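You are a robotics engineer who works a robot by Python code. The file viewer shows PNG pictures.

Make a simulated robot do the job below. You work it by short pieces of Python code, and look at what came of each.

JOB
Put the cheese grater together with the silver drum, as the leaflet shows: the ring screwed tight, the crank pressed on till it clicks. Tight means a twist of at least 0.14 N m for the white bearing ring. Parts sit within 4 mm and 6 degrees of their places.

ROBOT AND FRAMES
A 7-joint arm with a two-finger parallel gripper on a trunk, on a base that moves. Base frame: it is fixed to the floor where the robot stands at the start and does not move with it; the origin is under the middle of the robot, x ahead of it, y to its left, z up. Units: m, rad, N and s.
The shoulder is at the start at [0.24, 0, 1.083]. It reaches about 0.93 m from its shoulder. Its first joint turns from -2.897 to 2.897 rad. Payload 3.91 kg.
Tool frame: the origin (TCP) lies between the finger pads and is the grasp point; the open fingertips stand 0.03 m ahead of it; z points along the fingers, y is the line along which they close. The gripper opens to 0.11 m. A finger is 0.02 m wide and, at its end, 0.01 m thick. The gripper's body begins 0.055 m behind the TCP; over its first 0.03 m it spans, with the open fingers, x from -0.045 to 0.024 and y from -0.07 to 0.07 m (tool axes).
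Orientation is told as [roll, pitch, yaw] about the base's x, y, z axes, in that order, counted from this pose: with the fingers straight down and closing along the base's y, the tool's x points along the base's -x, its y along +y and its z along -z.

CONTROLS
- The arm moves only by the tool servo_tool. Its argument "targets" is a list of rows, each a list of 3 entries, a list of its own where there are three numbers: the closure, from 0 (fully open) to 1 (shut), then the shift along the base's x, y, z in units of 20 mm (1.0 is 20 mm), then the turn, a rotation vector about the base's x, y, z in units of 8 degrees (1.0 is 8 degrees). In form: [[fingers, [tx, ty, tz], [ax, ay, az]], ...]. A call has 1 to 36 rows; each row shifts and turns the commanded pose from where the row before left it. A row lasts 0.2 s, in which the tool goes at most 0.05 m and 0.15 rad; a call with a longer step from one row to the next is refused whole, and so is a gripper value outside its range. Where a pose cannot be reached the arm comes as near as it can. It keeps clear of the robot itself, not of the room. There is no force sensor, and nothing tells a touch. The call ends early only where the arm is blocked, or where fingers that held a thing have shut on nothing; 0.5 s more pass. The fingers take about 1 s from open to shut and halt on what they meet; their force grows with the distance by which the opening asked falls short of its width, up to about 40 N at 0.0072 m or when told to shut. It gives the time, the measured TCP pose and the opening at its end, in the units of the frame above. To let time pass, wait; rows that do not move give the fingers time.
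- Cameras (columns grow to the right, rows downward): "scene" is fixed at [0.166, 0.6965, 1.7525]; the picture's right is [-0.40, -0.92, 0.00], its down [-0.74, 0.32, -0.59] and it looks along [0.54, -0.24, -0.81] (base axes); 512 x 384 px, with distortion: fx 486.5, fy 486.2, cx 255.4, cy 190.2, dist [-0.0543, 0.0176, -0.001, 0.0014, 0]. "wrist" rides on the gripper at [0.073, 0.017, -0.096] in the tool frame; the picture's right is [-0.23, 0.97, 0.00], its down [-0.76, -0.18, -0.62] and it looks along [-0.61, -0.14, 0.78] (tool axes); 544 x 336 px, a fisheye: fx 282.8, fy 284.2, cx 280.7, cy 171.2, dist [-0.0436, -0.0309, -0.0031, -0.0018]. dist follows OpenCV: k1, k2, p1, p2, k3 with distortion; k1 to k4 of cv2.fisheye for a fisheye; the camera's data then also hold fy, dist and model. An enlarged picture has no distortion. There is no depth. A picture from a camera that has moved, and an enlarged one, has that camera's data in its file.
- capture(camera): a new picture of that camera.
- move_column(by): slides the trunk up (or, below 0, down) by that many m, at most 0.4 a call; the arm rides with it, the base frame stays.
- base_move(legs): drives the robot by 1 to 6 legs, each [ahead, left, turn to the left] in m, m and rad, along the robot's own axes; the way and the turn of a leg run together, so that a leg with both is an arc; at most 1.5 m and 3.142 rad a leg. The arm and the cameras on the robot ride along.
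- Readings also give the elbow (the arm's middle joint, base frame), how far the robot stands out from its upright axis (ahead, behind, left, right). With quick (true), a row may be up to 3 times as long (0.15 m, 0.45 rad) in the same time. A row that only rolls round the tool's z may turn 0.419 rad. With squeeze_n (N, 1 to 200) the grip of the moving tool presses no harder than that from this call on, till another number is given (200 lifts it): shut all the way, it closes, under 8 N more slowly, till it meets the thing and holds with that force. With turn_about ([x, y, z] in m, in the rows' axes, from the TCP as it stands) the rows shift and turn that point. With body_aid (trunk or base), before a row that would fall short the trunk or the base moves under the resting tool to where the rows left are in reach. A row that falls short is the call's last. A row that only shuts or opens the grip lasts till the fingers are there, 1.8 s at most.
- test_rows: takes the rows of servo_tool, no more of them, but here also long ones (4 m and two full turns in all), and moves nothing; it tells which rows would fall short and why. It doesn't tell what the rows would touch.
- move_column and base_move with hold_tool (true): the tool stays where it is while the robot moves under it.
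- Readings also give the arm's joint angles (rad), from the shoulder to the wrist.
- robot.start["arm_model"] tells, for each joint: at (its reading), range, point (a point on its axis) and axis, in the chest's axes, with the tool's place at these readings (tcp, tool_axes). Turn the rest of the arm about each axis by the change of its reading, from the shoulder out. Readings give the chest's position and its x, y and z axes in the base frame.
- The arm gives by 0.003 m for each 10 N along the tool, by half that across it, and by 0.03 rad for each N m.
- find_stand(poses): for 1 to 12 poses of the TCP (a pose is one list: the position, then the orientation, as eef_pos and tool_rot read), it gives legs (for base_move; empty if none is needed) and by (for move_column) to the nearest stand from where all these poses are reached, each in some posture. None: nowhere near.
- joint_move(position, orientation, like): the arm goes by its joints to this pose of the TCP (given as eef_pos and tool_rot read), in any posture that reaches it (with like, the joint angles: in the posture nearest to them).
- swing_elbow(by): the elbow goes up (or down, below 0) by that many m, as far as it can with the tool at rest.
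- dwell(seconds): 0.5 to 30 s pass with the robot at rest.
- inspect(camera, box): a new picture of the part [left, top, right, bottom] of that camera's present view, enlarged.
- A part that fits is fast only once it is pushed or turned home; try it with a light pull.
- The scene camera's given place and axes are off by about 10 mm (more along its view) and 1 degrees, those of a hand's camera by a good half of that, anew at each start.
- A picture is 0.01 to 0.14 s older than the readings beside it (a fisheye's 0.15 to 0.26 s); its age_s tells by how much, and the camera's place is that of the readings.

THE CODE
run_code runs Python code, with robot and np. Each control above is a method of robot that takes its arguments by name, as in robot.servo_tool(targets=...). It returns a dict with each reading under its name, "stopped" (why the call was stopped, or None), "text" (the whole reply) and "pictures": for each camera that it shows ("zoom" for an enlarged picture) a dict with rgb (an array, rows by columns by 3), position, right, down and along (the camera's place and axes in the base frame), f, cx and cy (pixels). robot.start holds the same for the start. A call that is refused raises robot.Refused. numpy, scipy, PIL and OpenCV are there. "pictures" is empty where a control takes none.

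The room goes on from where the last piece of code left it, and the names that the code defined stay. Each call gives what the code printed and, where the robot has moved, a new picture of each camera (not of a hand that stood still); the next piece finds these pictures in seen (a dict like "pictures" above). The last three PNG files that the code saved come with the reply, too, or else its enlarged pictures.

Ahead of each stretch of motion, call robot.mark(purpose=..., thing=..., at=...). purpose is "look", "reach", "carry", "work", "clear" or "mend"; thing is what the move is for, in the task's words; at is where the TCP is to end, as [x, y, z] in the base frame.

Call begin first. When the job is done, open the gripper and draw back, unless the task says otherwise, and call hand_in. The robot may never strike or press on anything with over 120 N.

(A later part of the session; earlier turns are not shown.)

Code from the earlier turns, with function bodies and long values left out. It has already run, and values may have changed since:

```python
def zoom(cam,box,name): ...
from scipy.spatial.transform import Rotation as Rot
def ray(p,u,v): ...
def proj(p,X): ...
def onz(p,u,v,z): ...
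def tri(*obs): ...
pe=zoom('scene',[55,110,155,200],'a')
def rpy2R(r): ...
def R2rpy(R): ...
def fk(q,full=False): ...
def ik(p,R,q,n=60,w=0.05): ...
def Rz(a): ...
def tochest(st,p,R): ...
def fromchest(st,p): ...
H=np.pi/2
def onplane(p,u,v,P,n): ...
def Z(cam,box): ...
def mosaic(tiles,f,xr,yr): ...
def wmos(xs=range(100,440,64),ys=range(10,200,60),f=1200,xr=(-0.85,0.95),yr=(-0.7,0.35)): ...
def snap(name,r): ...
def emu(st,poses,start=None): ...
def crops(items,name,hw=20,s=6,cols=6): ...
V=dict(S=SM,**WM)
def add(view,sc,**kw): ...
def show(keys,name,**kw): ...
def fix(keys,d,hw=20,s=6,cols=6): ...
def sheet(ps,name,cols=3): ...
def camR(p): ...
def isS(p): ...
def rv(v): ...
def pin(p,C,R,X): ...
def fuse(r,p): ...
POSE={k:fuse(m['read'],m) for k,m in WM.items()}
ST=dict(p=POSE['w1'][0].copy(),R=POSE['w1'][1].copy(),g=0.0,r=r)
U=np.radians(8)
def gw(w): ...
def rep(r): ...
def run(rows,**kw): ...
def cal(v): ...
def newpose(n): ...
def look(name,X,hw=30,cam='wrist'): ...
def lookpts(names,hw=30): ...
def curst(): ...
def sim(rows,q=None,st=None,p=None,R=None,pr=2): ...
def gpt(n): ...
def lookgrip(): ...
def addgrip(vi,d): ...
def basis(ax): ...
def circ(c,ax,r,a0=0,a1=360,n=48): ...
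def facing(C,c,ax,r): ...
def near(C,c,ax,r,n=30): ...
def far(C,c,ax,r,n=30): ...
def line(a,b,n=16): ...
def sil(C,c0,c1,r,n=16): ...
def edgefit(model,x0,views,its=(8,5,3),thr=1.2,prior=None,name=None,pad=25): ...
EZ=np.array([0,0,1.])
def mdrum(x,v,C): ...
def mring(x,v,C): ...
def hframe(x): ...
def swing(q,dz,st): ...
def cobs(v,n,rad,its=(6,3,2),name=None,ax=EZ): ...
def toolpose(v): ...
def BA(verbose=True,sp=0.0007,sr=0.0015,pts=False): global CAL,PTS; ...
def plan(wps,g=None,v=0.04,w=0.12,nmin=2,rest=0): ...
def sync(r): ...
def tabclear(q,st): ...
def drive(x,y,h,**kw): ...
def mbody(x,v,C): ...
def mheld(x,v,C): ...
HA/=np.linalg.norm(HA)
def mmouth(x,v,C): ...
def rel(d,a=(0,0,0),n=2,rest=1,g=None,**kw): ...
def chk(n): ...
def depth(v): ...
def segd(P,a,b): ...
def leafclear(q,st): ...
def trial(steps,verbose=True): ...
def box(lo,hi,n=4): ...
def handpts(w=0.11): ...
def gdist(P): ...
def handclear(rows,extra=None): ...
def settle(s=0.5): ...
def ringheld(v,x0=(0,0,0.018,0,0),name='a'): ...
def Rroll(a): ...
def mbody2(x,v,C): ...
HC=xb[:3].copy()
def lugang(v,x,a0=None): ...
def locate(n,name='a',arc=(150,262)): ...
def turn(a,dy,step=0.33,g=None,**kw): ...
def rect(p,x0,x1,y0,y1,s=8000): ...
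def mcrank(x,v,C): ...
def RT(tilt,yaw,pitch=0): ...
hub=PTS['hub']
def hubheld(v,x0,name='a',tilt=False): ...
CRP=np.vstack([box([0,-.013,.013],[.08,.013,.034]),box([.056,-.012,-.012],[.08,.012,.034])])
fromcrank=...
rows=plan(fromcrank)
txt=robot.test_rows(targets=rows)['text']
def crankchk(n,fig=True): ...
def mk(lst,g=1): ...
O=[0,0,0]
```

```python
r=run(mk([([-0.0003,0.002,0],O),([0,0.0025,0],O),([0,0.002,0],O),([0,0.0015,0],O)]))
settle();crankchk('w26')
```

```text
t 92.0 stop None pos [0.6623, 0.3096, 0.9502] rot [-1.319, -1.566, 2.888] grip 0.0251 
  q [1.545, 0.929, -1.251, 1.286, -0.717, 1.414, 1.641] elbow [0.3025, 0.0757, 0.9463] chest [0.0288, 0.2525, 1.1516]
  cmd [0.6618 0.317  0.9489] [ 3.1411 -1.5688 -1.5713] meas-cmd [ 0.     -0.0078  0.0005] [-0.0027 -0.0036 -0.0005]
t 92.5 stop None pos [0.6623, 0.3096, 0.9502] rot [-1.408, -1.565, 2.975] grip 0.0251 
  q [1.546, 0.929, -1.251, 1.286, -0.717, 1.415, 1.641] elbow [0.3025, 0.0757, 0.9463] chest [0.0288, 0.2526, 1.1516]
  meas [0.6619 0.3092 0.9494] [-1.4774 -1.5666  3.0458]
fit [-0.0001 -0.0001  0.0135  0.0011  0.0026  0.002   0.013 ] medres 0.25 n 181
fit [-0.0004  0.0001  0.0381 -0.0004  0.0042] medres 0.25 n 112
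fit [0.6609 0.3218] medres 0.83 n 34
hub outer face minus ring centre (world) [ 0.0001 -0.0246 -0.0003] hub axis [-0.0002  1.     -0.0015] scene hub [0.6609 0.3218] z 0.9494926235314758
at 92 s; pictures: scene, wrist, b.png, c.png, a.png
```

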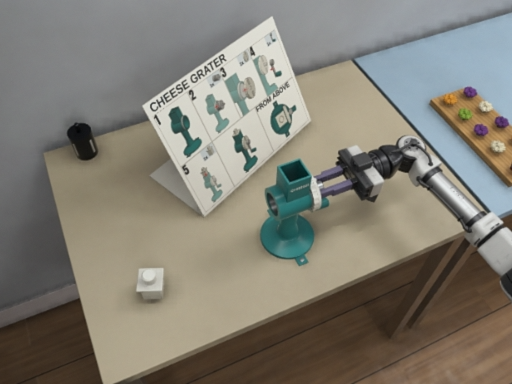

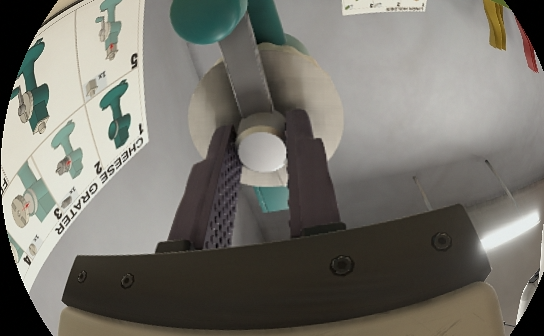

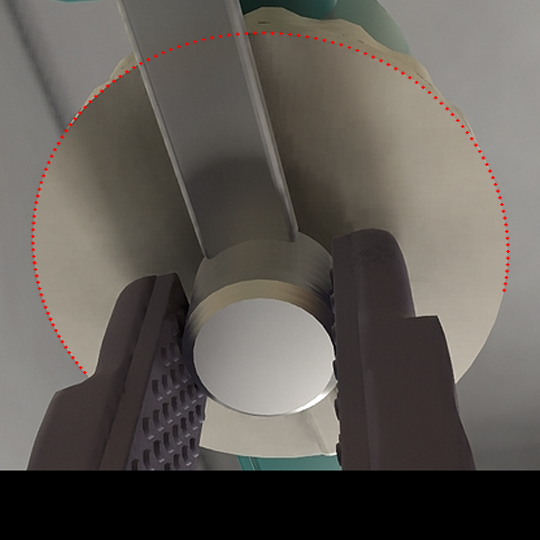

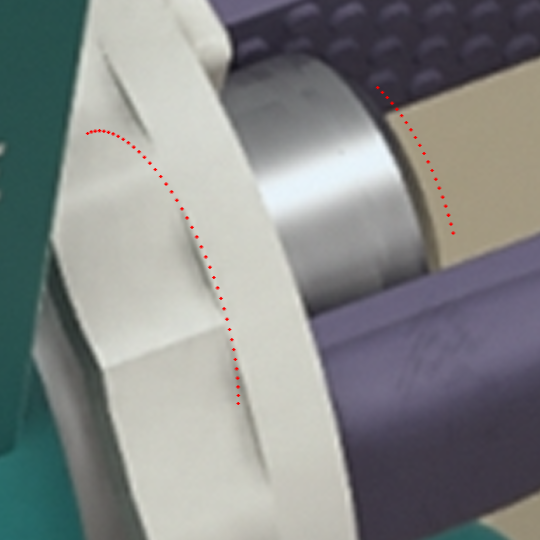

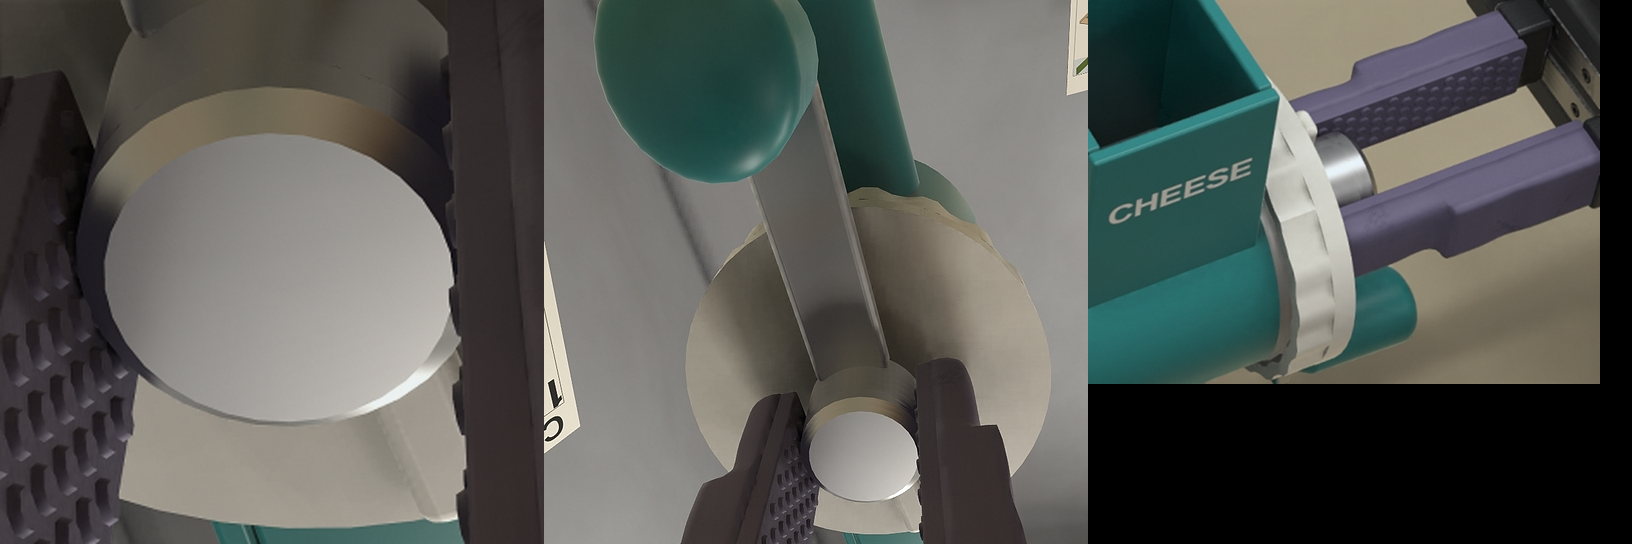

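```python
d0=look('d0',[0.662,0.435,0.95],24,'scene')
r=run(mk([([0,-0.004,0],O),([0,-0.004,0],O),([0,-0.0025,0],O),([0,-0.0015,0],O)]))
settle();crankchk('w27')
d1=look('d1',[0.662,0.435,0.95],24,'scene');sheet([d0,d1],'c')
```

```text
t 93.6 stop None pos [0.6621, 0.3083, 0.95] rot [-1.937, -1.565, -2.771] grip 0.0251 
  q [1.546, 0.932, -1.25, 1.276, -0.71, 1.426, 1.635] elbow [0.3028, 0.0741, 0.9463] chest [0.028, 0.254, 1.1521]
  cmd [0.6618 0.305  0.9489] [ 3.1411 -1.5688 -1.5713] meas-cmd [ 0.0006  0.003  -0.0003] [ 0.0001 -0.0038  0.0045]
t 94.1 stop None pos [0.6621, 0.3082, 0.95] rot [-1.889, -1.566, -2.82] grip 0.0251 
  q [1.546, 0.932, -1.25, 1.276, -0.71, 1.424, 1.635] elbow [0.3028, 0.0741, 0.9463] chest [0.028, 0.2539, 1.152]
  meas [0.6624 0.3079 0.9486] [-2.0163 -1.5671 -2.6932]
fit [-0.0002 -0.0001  0.0135  0.0016  0.0017  0.002   0.013 ] medres 0.25 n 181
fit [-0.0004 -0.0001  0.0405  0.0017 -0.0008] medres 0.25 n 111
fit [0.663  0.3212] medres 0.36 n 50
hub outer face minus ring centre (world) [ 0.0001 -0.027  -0.0003] hub axis [-0.0046  1.      0.0001] scene hub [0.663  0.3212] z 0.9487390450647749
at 94 s; pictures: scene, wrist, b.png, a.png, c.png
```

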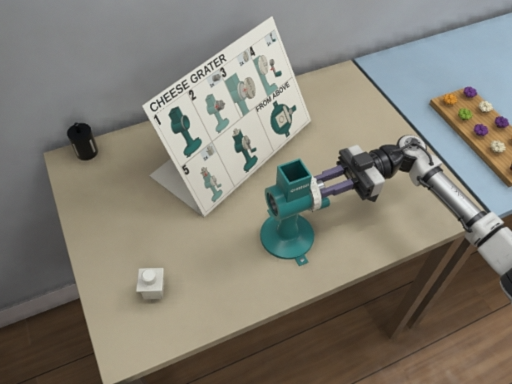

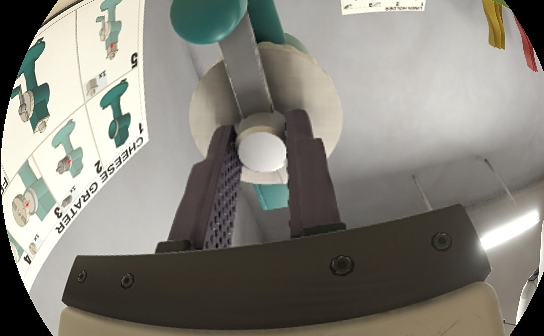

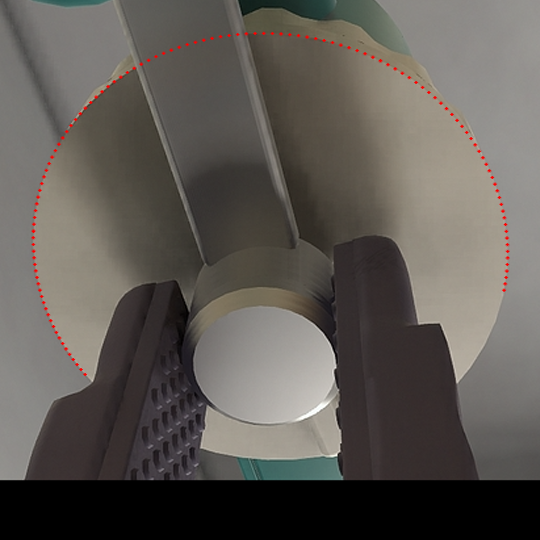

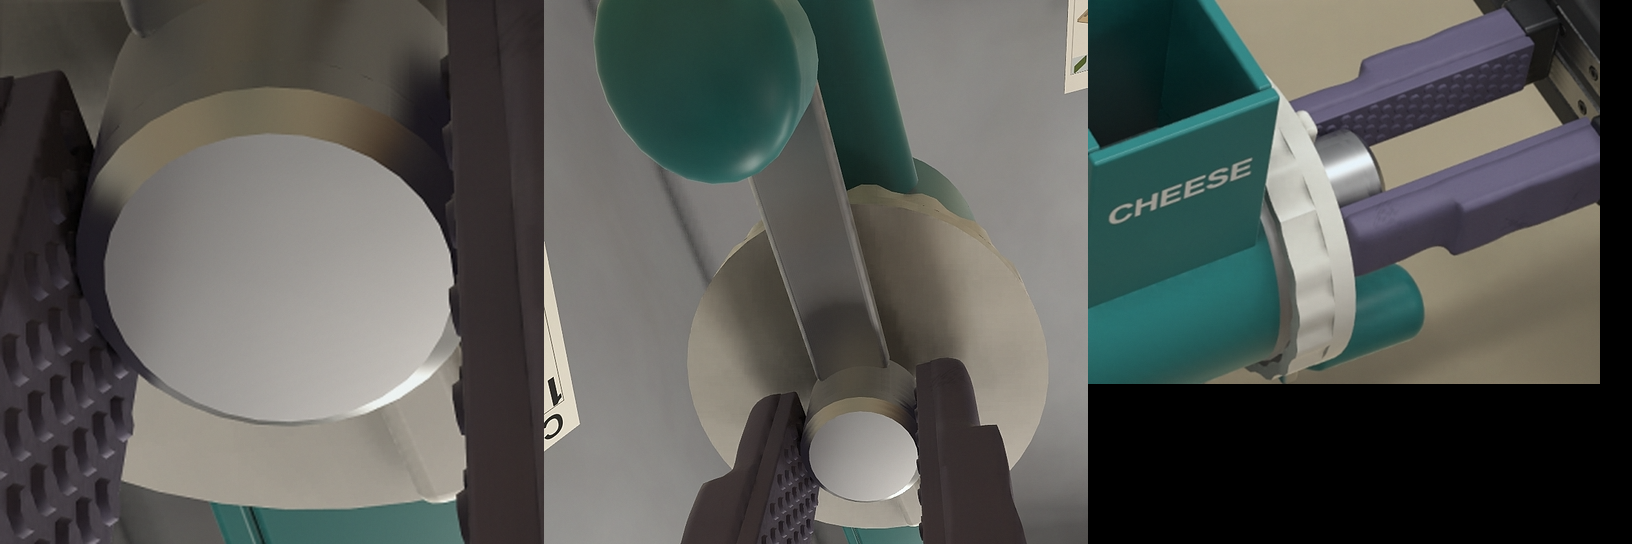

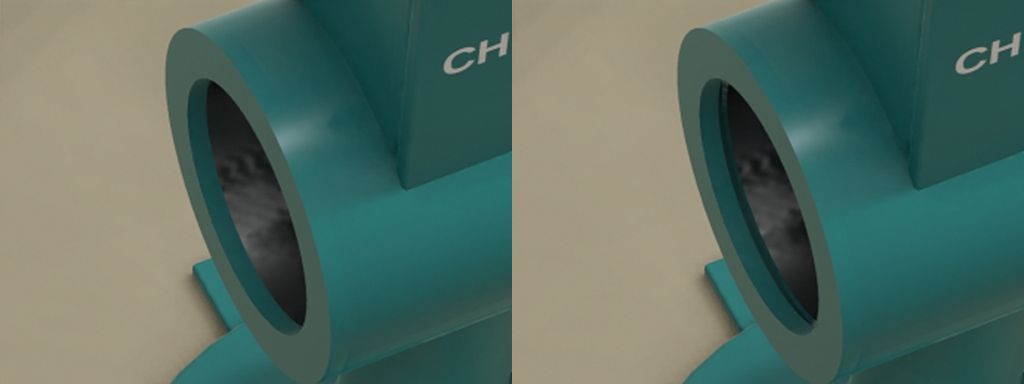

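```python
r=run(mk([([0.0002,0.0027,0],O),([0,0.0016,0],O)]));settle();crankchk('w28')
def rectpts(c,ang,hx,hy):
    e=np.array([np.cos(ang),np.sin(ang),0]);n=np.array([-e[1],e[0],0]);return [np.array(c)+e*hx*i+n*hy*j for i,j in[(1,1),(1,-1),(-1,-1),(-1,1)]]
def mpush(x,v,C):
    c=np.array([x[0],x[1],0]);F=rectpts(c+x[3]*EZ,x[2],x[4],x[4]);B=rectpts(c+0.803*EZ,x[2],x[5],x[6]);o=[]
    if v=='S': o=[line(F[0],F[1]),line(F[3],F[0]),line(B[2],B[2]+0.02*EZ),line(B[3],B[3]+0.02*EZ),line(B[1],B[1]+0.012*EZ,8)]
    if v=='w1': o=[line(F[0],F[1]),line(F[1],F[2]),line(F[3],F[0]),line(B[2],B[2]+0.02*EZ,8),line(B[3],B[3]+0.02*EZ,8)]
    if v=='w11_push': o=[line(B[i],B[i]+0.04*EZ) for i in (0,1,2)]
    if v in('S','w1'): o.append(circ(c+x[7]*EZ,EZ,0.011))
    return o
xp=edgefit(mpush,[*PTS['knob'][:2],-0.395,0.8525,0.026,0.0195,0.0195,PTS['knob'][2]],['S','w1','w11_push'],its=(6,4,2),name='a')
look('ch_s',[0.6615,0.3937,1.02],24,'scene')
def mchute(x,v,C):
    c=np.array([x[0],x[1],x[2]]);F=rectpts(c,0.002,x[3],x[4]);I=rectpts(c,0.002,x[5],x[6])
    if v=='ch_s': return [line(F[0],F[1]),line(F[1],F[2]),line(I[2],I[3]),line(I[3],I[0]),line(I[0],I[1]),line(I[1],I[2]),line(F[0],F[0]-0.04*EZ),line(F[2],F[2]-0.02*EZ)]
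    return [line(F[1],F[2]),line(F[2],F[3]),line(F[1],F[1]-0.05*EZ),line(F[3],F[3]-0.05*EZ)]
xch=edgefit(mchute,[0.6615,0.3937,1.0325,0.025,0.025,0.021,0.021],['ch_s','w11_chute'],its=(8,5,3),name='b')
```

```text
t 94.9 stop None pos [0.6624, 0.3094, 0.9494] rot [-1.741, -1.565, -2.968] grip 0.0251 
  q [1.546, 0.93, -1.251, 1.283, -0.712, 1.421, 1.637] elbow [0.2989, 0.0749, 0.9475] chest [0.028, 0.2536, 1.152]
  cmd [0.662  0.3093 0.9489] [ 3.1411 -1.5688 -1.5713] meas-cmd [ 0.0004 -0.0005  0.0005] [-0.0005 -0.0039  0.0027]
t 95.4 stop None pos [0.6625, 0.3095, 0.949] rot [-1.82, -1.567, -2.891] grip 0.0251 
  q [1.545, 0.93, -1.251, 1.281, -0.712, 1.421, 1.637] elbow [0.3013, 0.0748, 0.9465] chest [0.0281, 0.2536, 1.152]
  meas [0.6626 0.3089 0.949 ] [-2.0772 -1.5675 -2.6343]
fit [-0.0002 -0.0001  0.0135  0.0014  0.0017  0.002   0.013 ] medres 0.25 n 179
fit [-0.0005 -0.0002  0.0388  0.0016  0.0009] medres 0.24 n 111
fit [0.6617 0.3233] medres 0.37 n 41
hub outer face minus ring centre (world) [-0.0001 -0.0252 -0.0004] hub axis [-0.0026  1.      0.0002] scene hub [0.6617 0.3233] z 0.9491911709018668
fit [ 0.6552  0.7135 -0.384   0.8513  0.0257  0.0199  0.0199  0.8747] medres 0.26 n 258
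fit [0.6615 0.3937 1.0341 0.0247 0.0248 0.021  0.0211] medres 0.27 n 186
at 95 s; pictures: scene, wrist, c.png, a.png, b.png
```

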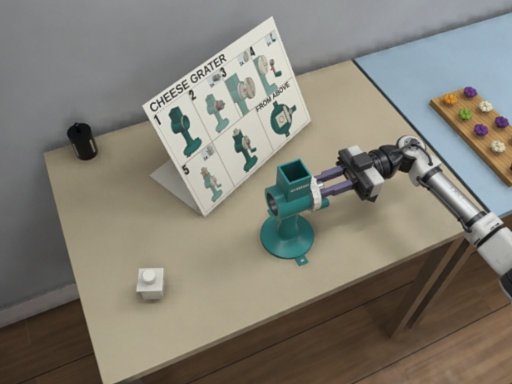

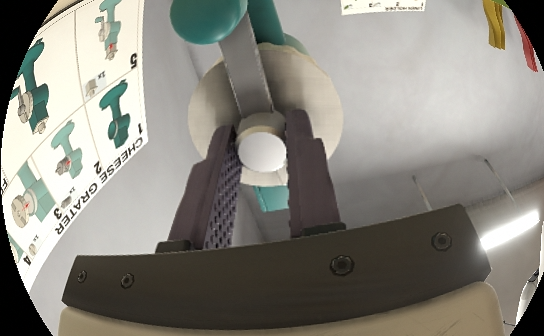

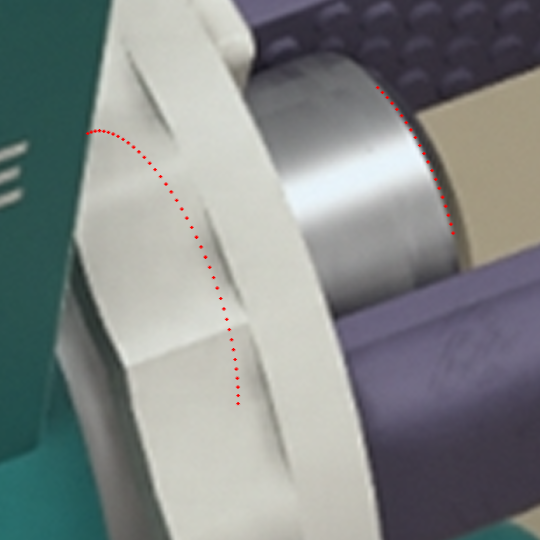

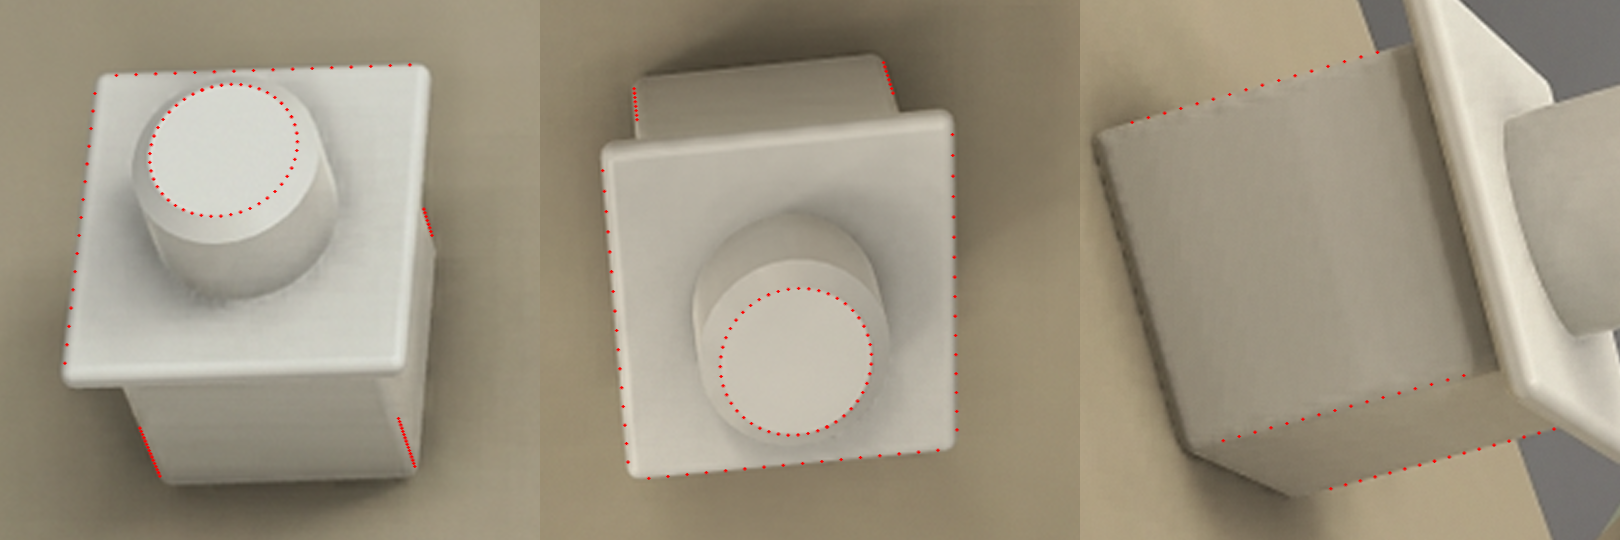

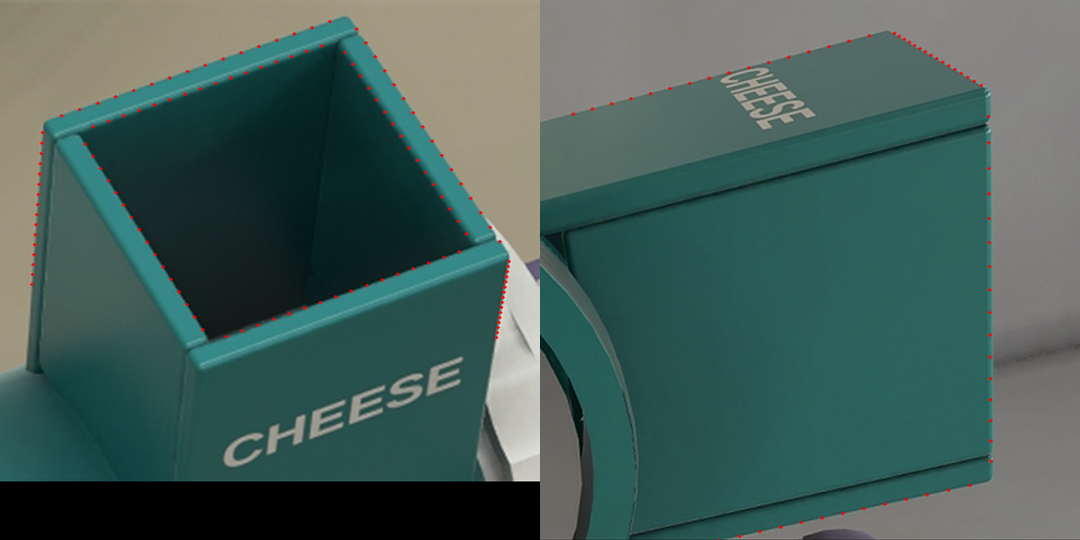

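```python
kn=np.array([xp[0],xp[1],xp[7]]);pp_=1.8;pc_=pp_-xp[2]+0.002
off=[([0.662,0.275,0.9495],None)]
topush=[([0.655,0.262,1.01],RT(1.35,1.6)),([0.64,0.32,1.10],RT(0.9,1.65)),([0.625,0.47,1.13],RT(0.4,1.72)),([0.645,0.67,1.05],RT(0.06,1.79)),([kn[0],kn[1],0.965],RT(0,pp_)),([kn[0],kn[1],0.93],RT(0,pp_))]
tochute=[([kn[0],kn[1],0.97],None),([0.65,0.65,1.11],RT(0,1.88)),([0.658,0.5,1.17],RT(0,2.08)),([xch[0],xch[1]+0.01,1.165],RT(0,pc_)),([xch[0],xch[1],1.135],RT(0,pc_))]
trial([('go',off+topush),('go',[([kn[0],kn[1],0.887],None)]),('go',tochute),('go',[([xch[0],xch[1],1.07],None)])])
g_=ST['g'];ST['g']=gw(0.055);rows=plan(off+topush);handclear(rows);print(len(rows),robot.test_rows(targets=rows)['text']);ST['g']=g_
def longrows(w):
    p,R=ST['p'],ST['R'];o=[]
    for P,Q in w:
        Q=R if Q is None else Q;o.append([0.5,((np.array(P)-p)/0.02).tolist(),(Rot.from_matrix(Q@R.T).as_rotvec()/U).tolist()]);p,R=np.array(P),Q
    return o
print(robot.test_rows(targets=longrows(off+topush+[([kn[0],kn[1],0.887],None)]+tochute+[([xch[0],xch[1],1.07],None)]))['text'])
```

```text
go [0.655 0.714 0.93 ] [ 0.  -0.   1.8] q [ 0.34  1.66 -1.82  0.9  -1.34  1.43  2.43] elb [0.46 0.41 1.18] clear tab,grater,leaf [0.149 0.179 0.492 0.291 0.23 ] err 0.0
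go [0.655 0.714 0.887] [ 0.  -0.   1.8] q [ 0.33  1.6  -1.85  0.89 -1.37  1.38  2.42] elb [0.46 0.42 1.15] clear tab,grater,leaf [0.292 0.161 0.48  0.276 0.221] err 0.0
go [0.662 0.394 1.135] [0.   0.   2.19] q [ 1.16  1.95 -1.5   1.45 -1.2   1.68  1.82] elb [0.41 0.14 1.29] clear tab,grater,leaf [0.308 0.167 0.485 0.282 0.224] err 0.0
go [0.662 0.394 1.07 ] [0.   0.   2.19] q [ 1.18  1.88 -1.57  1.53 -1.27  1.58  1.86] elb [0.41 0.13 1.26] clear tab,grater,leaf [0.464 0.238 0.692 0.389 0.3  ] err 0.0
hand to grater/leaflet/table
 [[0.013 0.016 0.023 0.047 0.058 0.058 0.053 0.051 0.056 0.063 0.073 0.092 0.114 0.141 0.145 0.153 0.165 0.175 0.184 0.177 0.172 0.171]
 [0.273 0.291 0.312 0.328 0.333 0.329 0.325 0.318 0.303 0.287 0.272 0.258 0.242 0.226 0.213 0.205 0.201 0.195 0.189 0.183 0.178 0.176]
 [0.05  0.054 0.099 0.145 0.186 0.225 0.259 0.276 0.284 0.291 0.295 0.297 0.292 0.281 0.266 0.247 0.227 0.202 0.166 0.13  0.108 0.101]]
22 every row is in reach
every row is in reach
at 95 s; pictures: scene, wrist
```

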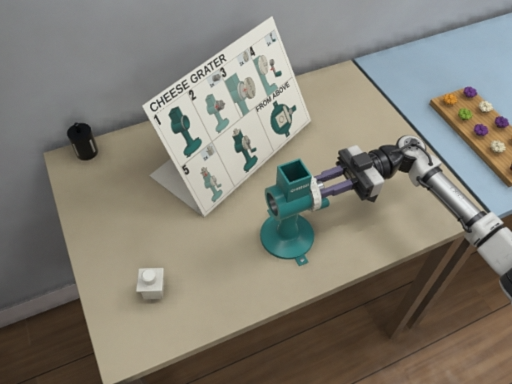

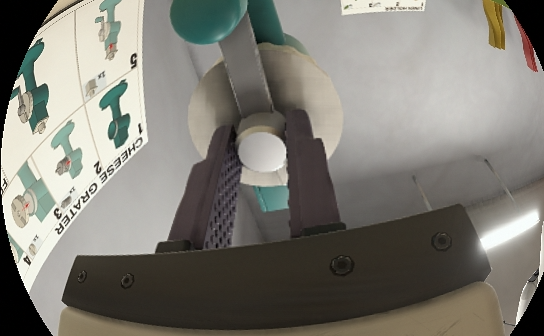

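```python
robot.mark(purpose='clear',thing='crank',at=[0.662,0.275,0.9495])
ST['g']=gw(0.055)
r=run([[ST['g'],O,O]]+plan(off));newpose('w29')
look('w29_all',[0.662,0.33,0.925],80)
robot.mark(purpose='reach',thing='pusher',at=[float(kn[0]),float(kn[1]),0.887])
r=run(plan(topush));settle();newpose('w30')
look('w30_p',kn-[0,0,0.025],66);look('w30_s',kn,36,'scene');sheet([V['w29_all'],V['w30_p'],V['w30_s']],'a')
def pushheld(v,x0,name='b'):
    t,R=toolpose(v)
    def m(x,v,C):
        Q=R@rv([x[4],x[5],0])@Rz(x[3]);c=t+R@x[:3];F=[c+Q@[i*0.0258,j*0.0258,0.0233] for i,j in[(1,1),(1,-1),(-1,-1),(-1,1)]];o=[circ(c,Q[:,2],0.011,n=40)]
        for i in range(4):
            mid=(F[i]+F[(i+1)%4])/2;n=mid-c-Q[:,2]*0.0233;n/=np.linalg.norm(n)
            d=Q[:,2]*0.0015 if (C-mid)@n>0 else 0
            o.append(line(F[i]+d,F[(i+1)%4]+d,24))
        return o
    return edgefit(m,[*x0,0,0],[v],its=(10,6,3,2),name=name,prior=[1,1,1,1,0.002,0.002])
t,R=POSE['w30'];x=pushheld('w30_p',[*(R.T@(kn-t)),pp_-xp[2]-H]);print(R@x[:3],t+R@x[:3],kn,pp_-xp[2]-H)
```

```text
t 97.2 stop None pos [0.6612, 0.2745, 0.9504] rot [-1.834, -1.566, -2.877] grip 0.0547 
  q [1.56, 0.955, -1.234, 1.215, -0.693, 1.494, 1.616] elbow [0.3011, 0.0684, 0.958] chest [0.028, 0.2536, 1.1521]
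  cmd [0.662  0.275  0.9495] [ 3.1411 -1.5688 -1.5713] meas-cmd [-0.0002 -0.0009  0.0002] [-0.0002 -0.0033  0.0014]
t 101.8 stop None pos [0.6561, 0.7149, 0.9294] rot [-0.001, -0.003, 1.802] grip 0.0547 
  q [0.34, 1.658, -1.813, 0.899, -1.347, 1.436, 2.423] elbow [0.4599, 0.4145, 1.1771] chest [0.028, 0.2535, 1.1517]
  cmd [0.6552 0.7135 0.93  ] [ 0.  -0.   1.8] meas-cmd [ 0.001   0.0004 -0.0007] [ 0.0019  0.0006 -0.0002]
t 102.3 stop None pos [0.656, 0.7147, 0.9298] rot [-0.001, -0.003, 1.802] grip 0.0547 
  q [0.342, 1.66, -1.813, 0.901, -1.347, 1.436, 2.424] elbow [0.4534, 0.4111, 1.1764] chest [0.028, 0.2536, 1.1517]
  meas [0.6561 0.7137 0.9296] [-0.0001 -0.0023  1.7997]
fit [ 0.0002 -0.0002  0.0556  0.6169  0.0015  0.0047] medres 0.29 n 139
[ 0.0002 -0.     -0.0556] [0.6564 0.7137 0.874 ] [0.6552 0.7135 0.8747] 0.6131581643246471
at 102 s; pictures: scene, wrist, a.png, b.png
```

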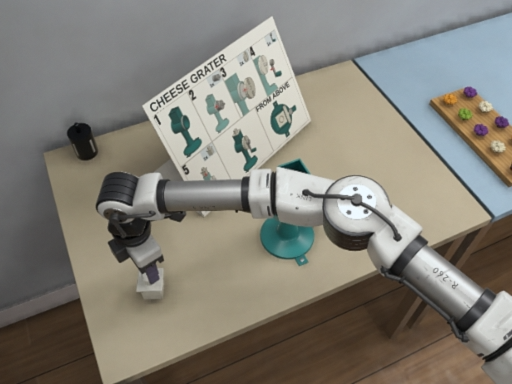

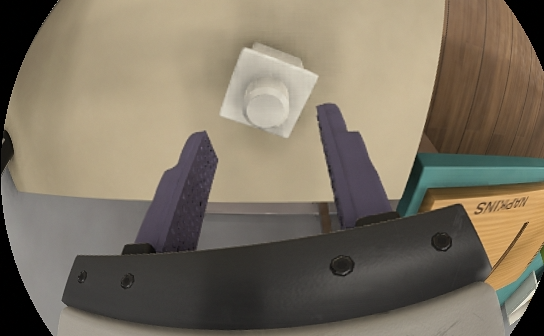

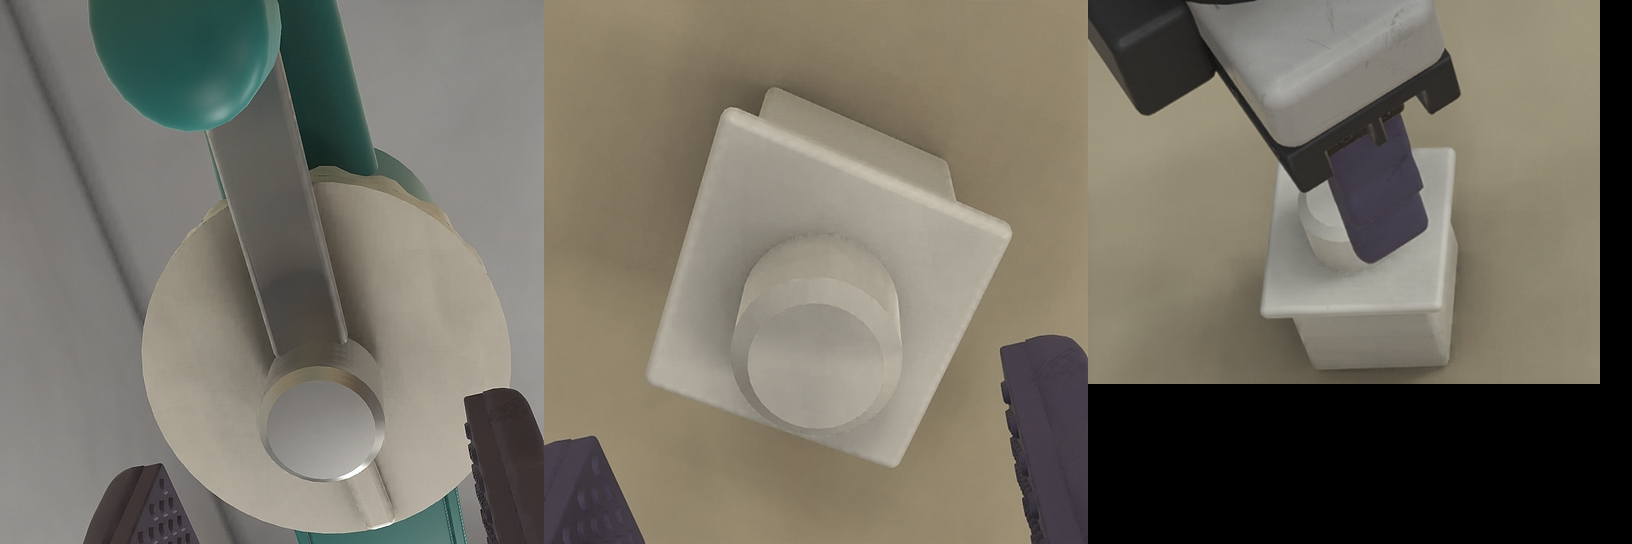

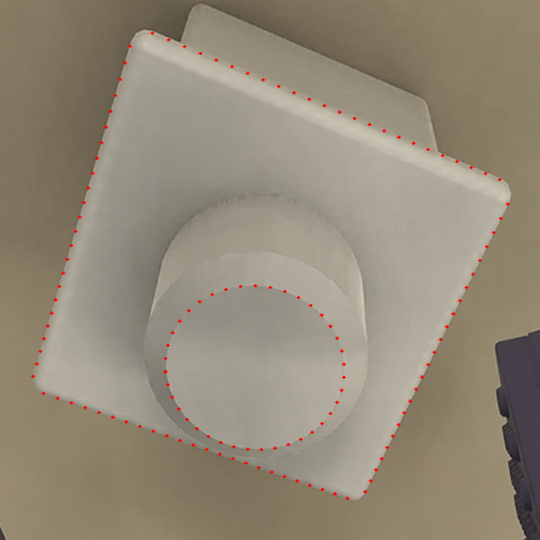

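```python
rel([0.0002,0,-0.0433],n=4,rest=0,g=gw(0.044))
r=run([[1,O,O]],squeeze_n=20);newpose('w31');look('w31_p',kn-[0,0,0.025],80)
xph=pushheld('w31_p',[0,0,0.0123,x[3]],name=None)
if 0.024<r['grip_width']<0.03:
    pc_=H+xph[3]+0.002
    tochute=[([kn[0],kn[1],0.97],None),([0.65,0.65,1.11],RT(0,1.88)),([0.658,0.5,1.17],RT(0,2.08)),([xch[0],xch[1]+0.01,1.163],RT(0,pc_)),([xch[0],xch[1],1.131],RT(0,pc_))]
    rows=plan(tochute);handclear(rows,box([-.03,-.03,.03],[.03,.03,.088]))
    robot.mark(purpose='carry',thing='pusher',at=[float(xch[0]),float(xch[1]),1.072])
    r=run(rows);settle();newpose('w32');t,R=POSE['w32']
    look('w32_p',t+R@[0.005,0,0.045],85);look('w32_s',[0.6615,0.3937,1.05],36,'scene');look('w32_c',t+R@[0.025,0,0.1],45);sheet([V['w32_p'],V['w32_c'],V['w32_s']],'a')
    xph=pushheld('w32_p',xph[:4],name=None)
```

```text
t 103.5 stop None pos [0.656, 0.714, 0.8872] rot [-0.001, -0.003, 1.802] grip 0.0437 
  q [0.328, 1.597, -1.841, 0.876, -1.374, 1.381, 2.416] elbow [0.4619, 0.4168, 1.1528] chest [0.028, 0.2535, 1.1517]
  cmd [0.6554 0.7135 0.8867] [ 0.  -0.   1.8] meas-cmd [ 0.0013  0.0004 -0.0004] [0.0031 0.     0.0006]
t 104.7 stop None pos [0.6559, 0.7141, 0.8872] rot [-0.001, -0.003, 1.802] grip 0.0263 
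  q [0.328, 1.597, -1.841, 0.876, -1.374, 1.381, 2.416] elbow [0.4619, 0.4168, 1.1528] chest [0.028, 0.2536, 1.1517]
  cmd [0.6554 0.7135 0.8867] [ 0.  -0.   1.8] meas-cmd [ 0.0012  0.0005 -0.0004] [ 0.0031 -0.0002  0.0006]
fit [ 0.0008  0.0002  0.0113  0.6156 -0.0003  0.0036] medres 0.36 n 114
hand to grater/leaflet/table
 [[0.169 0.171 0.18  0.19  0.193 0.198 0.178 0.156 0.131 0.098 0.069 0.05  0.047 0.041 0.019 0.011]
 [0.171 0.174 0.18  0.184 0.187 0.19  0.194 0.196 0.202 0.212 0.225 0.241 0.259 0.268 0.261 0.258]
 [0.015 0.045 0.082 0.121 0.16  0.195 0.222 0.242 0.261 0.275 0.283 0.282 0.28  0.274 0.252 0.244]]
t 108.5 stop None pos [0.6615, 0.3932, 1.1313] rot [0.002, -0.003, 2.193] grip 0.0262 
  q [1.162, 1.937, -1.501, 1.45, -1.21, 1.679, 1.819] elbow [0.4043, 0.1414, 1.2829] chest [0.028, 0.2536, 1.1524]
  cmd [0.6615 0.3937 1.131 ] [0.     0.     2.1884] meas-cmd [ 0.0004 -0.0006 -0.0007] [0.0017 0.0025 0.0035]
t 109.0 stop None pos [0.6614, 0.3927, 1.1316] rot [0.002, -0.003, 2.193] grip 0.0262 
  q [1.164, 1.937, -1.499, 1.452, -1.21, 1.681, 1.819] elbow [0.4068, 0.1428, 1.2869] chest [0.028, 0.2536, 1.1524]
  meas [0.6616 0.3919 1.1306] [ 0.0017 -0.0026  2.1918]
fit [-0.0008 -0.0005  0.0139  0.5982  0.03   -0.0068] medres 0.68 n 115
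at 109 s; pictures: scene, wrist, a.png
```

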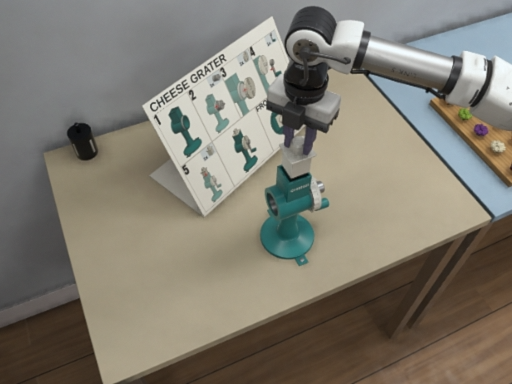

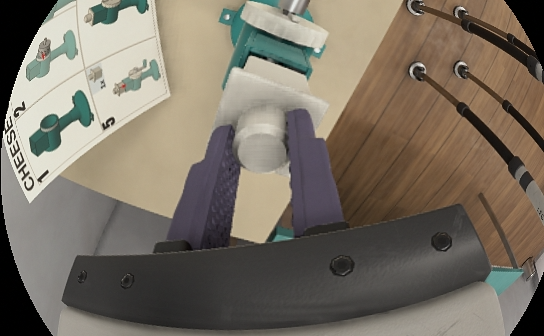

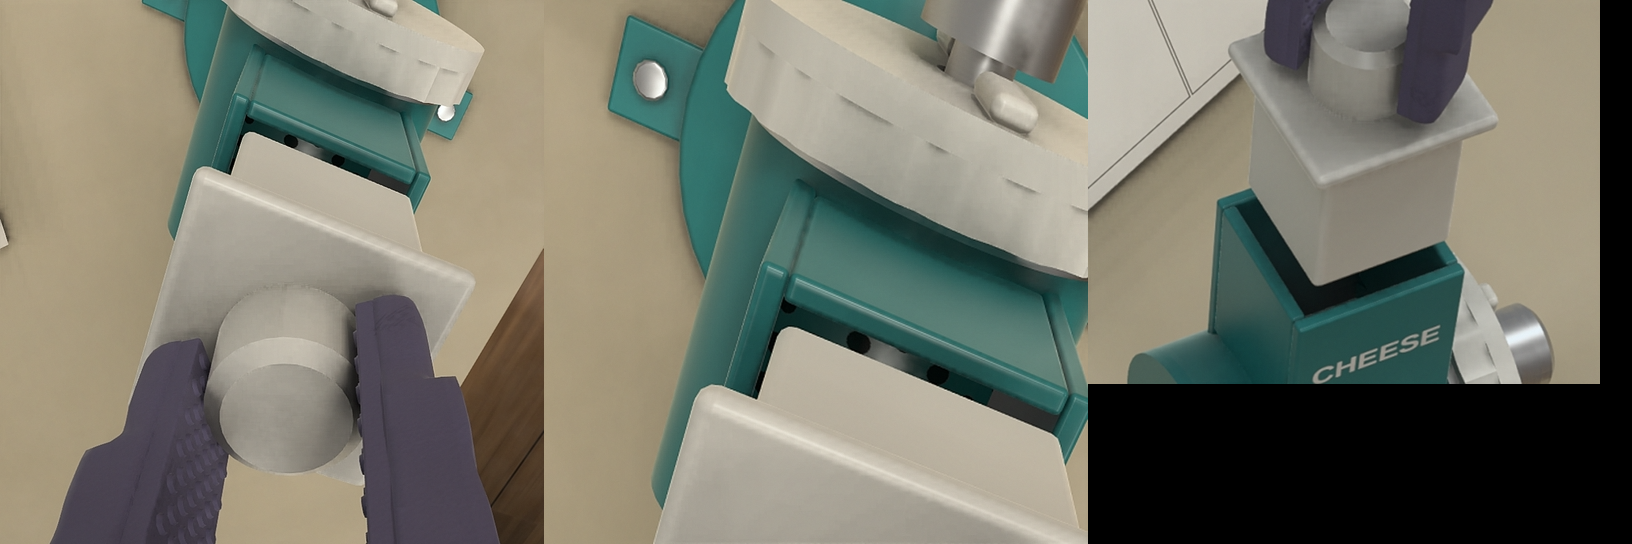

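```python
K=show(lookpts(['screw','screw2','lf0','lf1']),'c',hw=60,s=3,cols=4)
def mch2(x,v,C):
    c=np.array([xch[0]+x[0],xch[1]+x[1],xch[2]+x[2]]);F=rectpts(c,0.002+x[3],0.0248,0.0248);I=rectpts(c,0.002+x[3],0.0211,0.0211)
    return [line(I[1],I[2],30),line(F[1],F[1]+(F[0]-F[1])*0.45),line(F[2],F[2]+(F[3]-F[2])*0.25,10),line(F[2],F[2]-0.04*EZ)]
dc=edgefit(mch2,[0,0,0,0],['w32_p','w32_c'],its=(8,5,3,2),prior=[1,1,0.00005,1],name='b')
def mp2(x,v,C):
    c=np.array(x[:3]);up=np.array([x[4],x[5],1]);B=rectpts(c,x[3],0.0199,0.0199);F=rectpts(c+up*0.0518,x[3],0.0258,0.0258);o=[circ(c+up*0.0752,up,0.011,n=40)]
    if v=='w32_s': o+=[line(B[2],B[3]),line(B[3],B[0]),line(B[0],B[0]+up*0.035),line(B[2],B[2]+up*0.035)]
    else: o+=[line(B[1],B[2],24),line(B[1],B[1]+up*0.02),line(B[2],B[2]+up*0.02),line(F[1],F[2],24),line(F[1],(F[0]+F[1])/2)]
    return o
xq=edgefit(mp2,[t[0]+0.0005,t[1],t[2]-0.0866,0.004,0,0],['w32_p','w32_s'],its=(8,5,3,2),name='a')
xw=edgefit(mp2,xq,['w32_p'],its=(5,3,2),prior=[1,1,0.00003,1,1,1])
xs=edgefit(mp2,xq,['w32_s'],its=(5,3,2),prior=[1,1,0.00003,1,1,1])
print('chute',xch[:3],'wrist rel',xw[:3]-xch[:3]-dc[:3],xw[3]-0.002-dc[3],'scene rel',xs[:3]-xch[:3],xs[3]-0.002)
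```

```text
fit [ 0.0006 -0.0007 -0.     -0.0031] medres 0.49 n 117
fit [ 0.6622  0.3919  1.043   0.0022 -0.0051 -0.0004] medres 0.42 n 208
fit [ 0.662   0.3919  1.043   0.0054 -0.0037 -0.0005] medres 0.29 n 139
fit [ 0.6623  0.3921  1.043  -0.0028 -0.0038  0.0034] medres 0.27 n 93
chute [0.6615 0.3937 1.0341] wrist rel [-0.0001 -0.0012  0.0089] 0.0065251567579413805 scene rel [ 0.0008 -0.0016  0.0089] -0.00475198001829091
at 109 s; pictures: c.png, b.png, a.png
```

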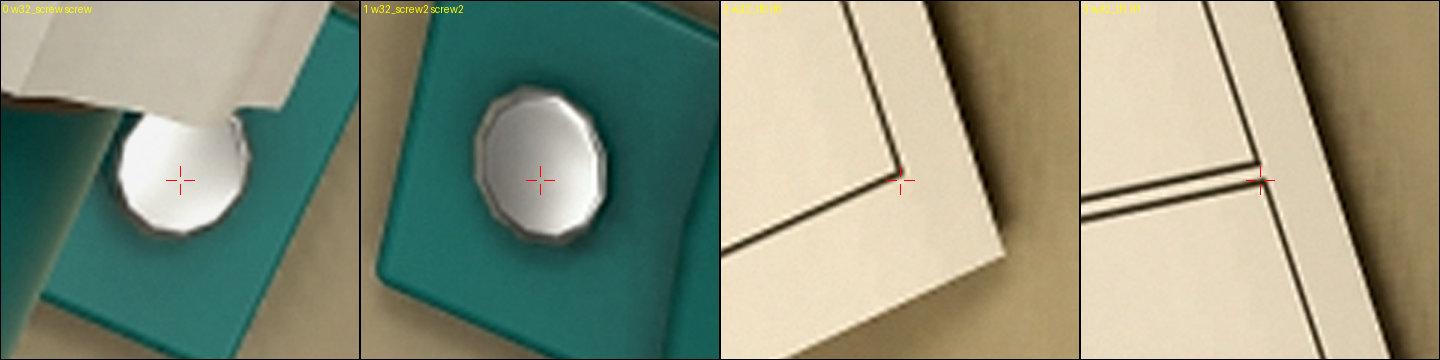

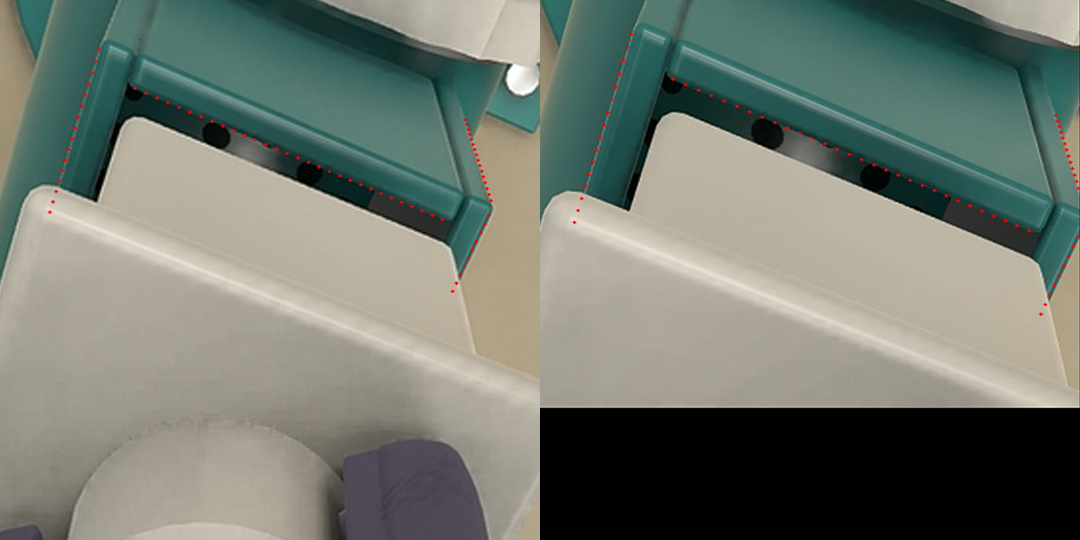

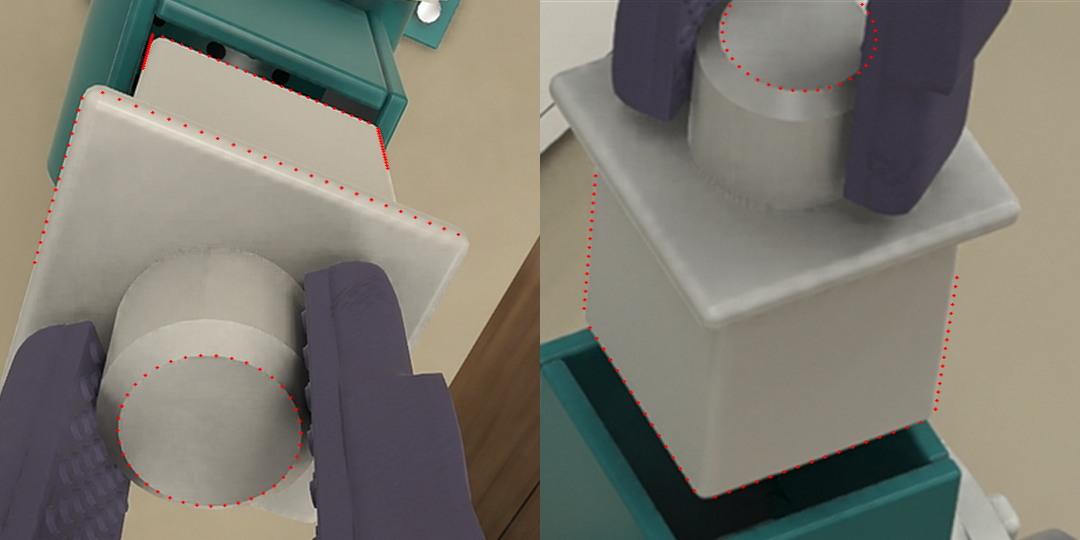

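```python
z0=ST['m'][0][2]
r=run(mk([([-0.0004,0.0014,-0.002],O),([0,0,-0.004],O),([0,0,-0.005],O),([0,0,-0.004],O)]))
if z0-ST['m'][0][2]>0.0128 and not r['stopped']:
    r=run(mk([([0,0,-d],O) for d in (0.008,0.013,0.012,0.007,0.003,0.0018)]))
settle();newpose('w33');t,R=POSE['w33'];print(z0-t[2])
look('w33_p',t+R@[0.008,0,0.04],90);look('w33_s',[0.6615,0.3937,1.02],36,'scene');sheet([V['w33_p'],V['w33_s']],'a')
```

```text
t 110.2 stop None pos [0.6619, 0.3942, 1.1164] rot [0.0, -0.002, 2.193] grip 0.0262 
  q [1.164, 1.922, -1.515, 1.471, -1.225, 1.656, 1.831] elbow [0.409, 0.1396, 1.2784] chest [0.0281, 0.2535, 1.1524]
  cmd [0.6611 0.3951 1.116 ] [0.     0.     2.1884] meas-cmd [ 0.0008 -0.001  -0.0004] [0.0011 0.0008 0.0031]
t 111.6 stop None pos [0.6601, 0.3952, 1.0758] rot [0.0, -0.003, 2.193] grip 0.0262 
  q [1.175, 1.871, -1.562, 1.522, -1.269, 1.593, 1.852] elbow [0.4121, 0.1304, 1.2597] chest [0.0276, 0.2535, 1.1526]
  cmd [0.6611 0.3951 1.0712] [0.     0.     2.1884] meas-cmd [ 0.0003 -0.0011  0.003 ] [0.0027 0.0011 0.0031]
t 112.1 stop None pos [0.6601, 0.3952, 1.0758] rot [0.0, -0.003, 2.193] grip 0.0262 
  q [1.175, 1.871, -1.562, 1.522, -1.269, 1.593, 1.852] elbow [0.4121, 0.1304, 1.2597] chest [0.0276, 0.2535, 1.1525]
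  meas [0.6613 0.394  1.0742] [-0.0007 -0.0029  2.1914]
0.05647011945634883
at 112 s; pictures: scene, wrist, a.png
```

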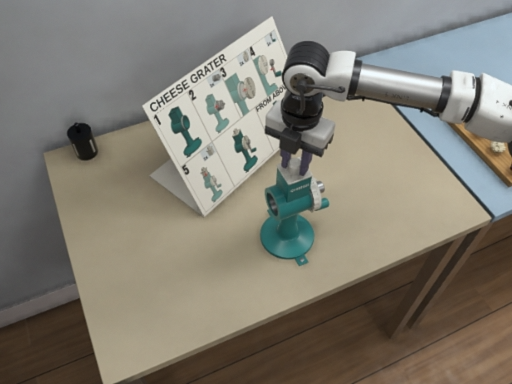

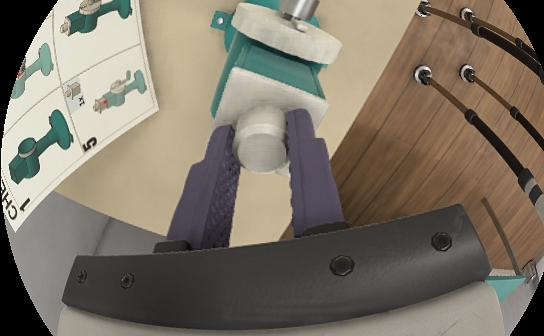

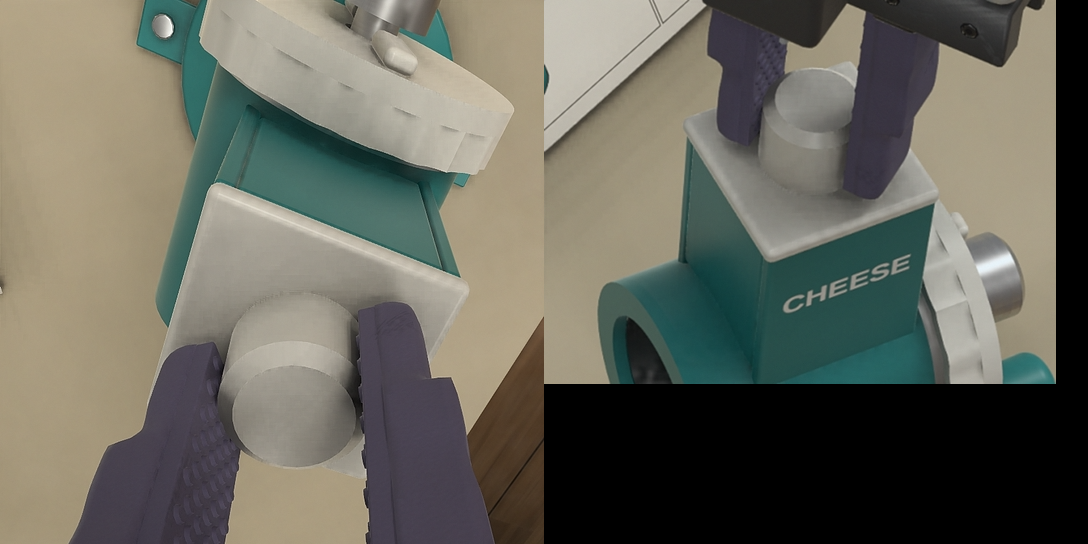

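```python
robot.mark(purpose='clear',thing='pusher',at=[0.60,0.31,1.18])
ST['g']=gw(0.06)
rows=[[ST['g'],O,O]]+plan([([0.661,0.394,1.13],None),([0.60,0.31,1.18],None)],g=0)
txt=robot.test_rows(targets=rows)['text'];print(txt)
r=run(rows);settle(1.0);newpose('w34')
a=look('end1',[0.6615,0.38,0.95],70,'scene');b=look('end2',[0.662,0.335,0.93],30,'scene');c=look('end3',[0.6615,0.3937,1.04],26,'scene');d=look('end4',[0.66,0.36,0.97],75)
sheet([a,b,c,d],'a',cols=2)
print(edgefit(lambda y,v,C:[circ([HC[0],y[0],HC[2]],HA,0.042,150,262,70)],[0.3473],['end2'],its=(5,3,2)))
print(edgefit(lambda y,v,C:[circ([xch[0],y[0],y[1]],EZ,0.011)],[0.3937,1.062],['end3'],its=(8,5,3,2)))
e=Z('scene',[55,110,155,200]);f=Z('scene',[135,10,325,220]);sheet([pe,e,f],'b')
```

```text
every row is in reach
t 114.8 stop None pos [0.6015, 0.3088, 1.1813] rot [-0.005, 0.0, 2.191] grip 0.1096 
  q [1.452, 1.97, -1.318, 1.649, -1.145, 1.768, 1.791] elbow [0.3405, 0.0695, 1.3007] chest [0.0267, 0.2531, 1.1513]
  cmd [0.6  0.31 1.18] [0.     0.     2.1884] meas-cmd [ 0.0017 -0.0016  0.0001] [ 0.0023 -0.0036  0.0018]
t 115.8 stop None pos [0.6017, 0.3089, 1.1812] rot [-0.005, 0.0, 2.191] grip 0.1096 
  q [1.45, 1.97, -1.319, 1.649, -1.145, 1.768, 1.791] elbow [0.3405, 0.0695, 1.3007] chest [0.0268, 0.2531, 1.1513]
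  meas [0.6019 0.3085 1.18  ] [-0.0041  0.0003  2.1901]
fit [0.3474] medres 0.25 n 70
[0.3474]
fit [0.3941 1.0608] medres 0.22 n 44
[0.3941 1.0608]
at 116 s; pictures: scene, wrist, a.png, b.png
```

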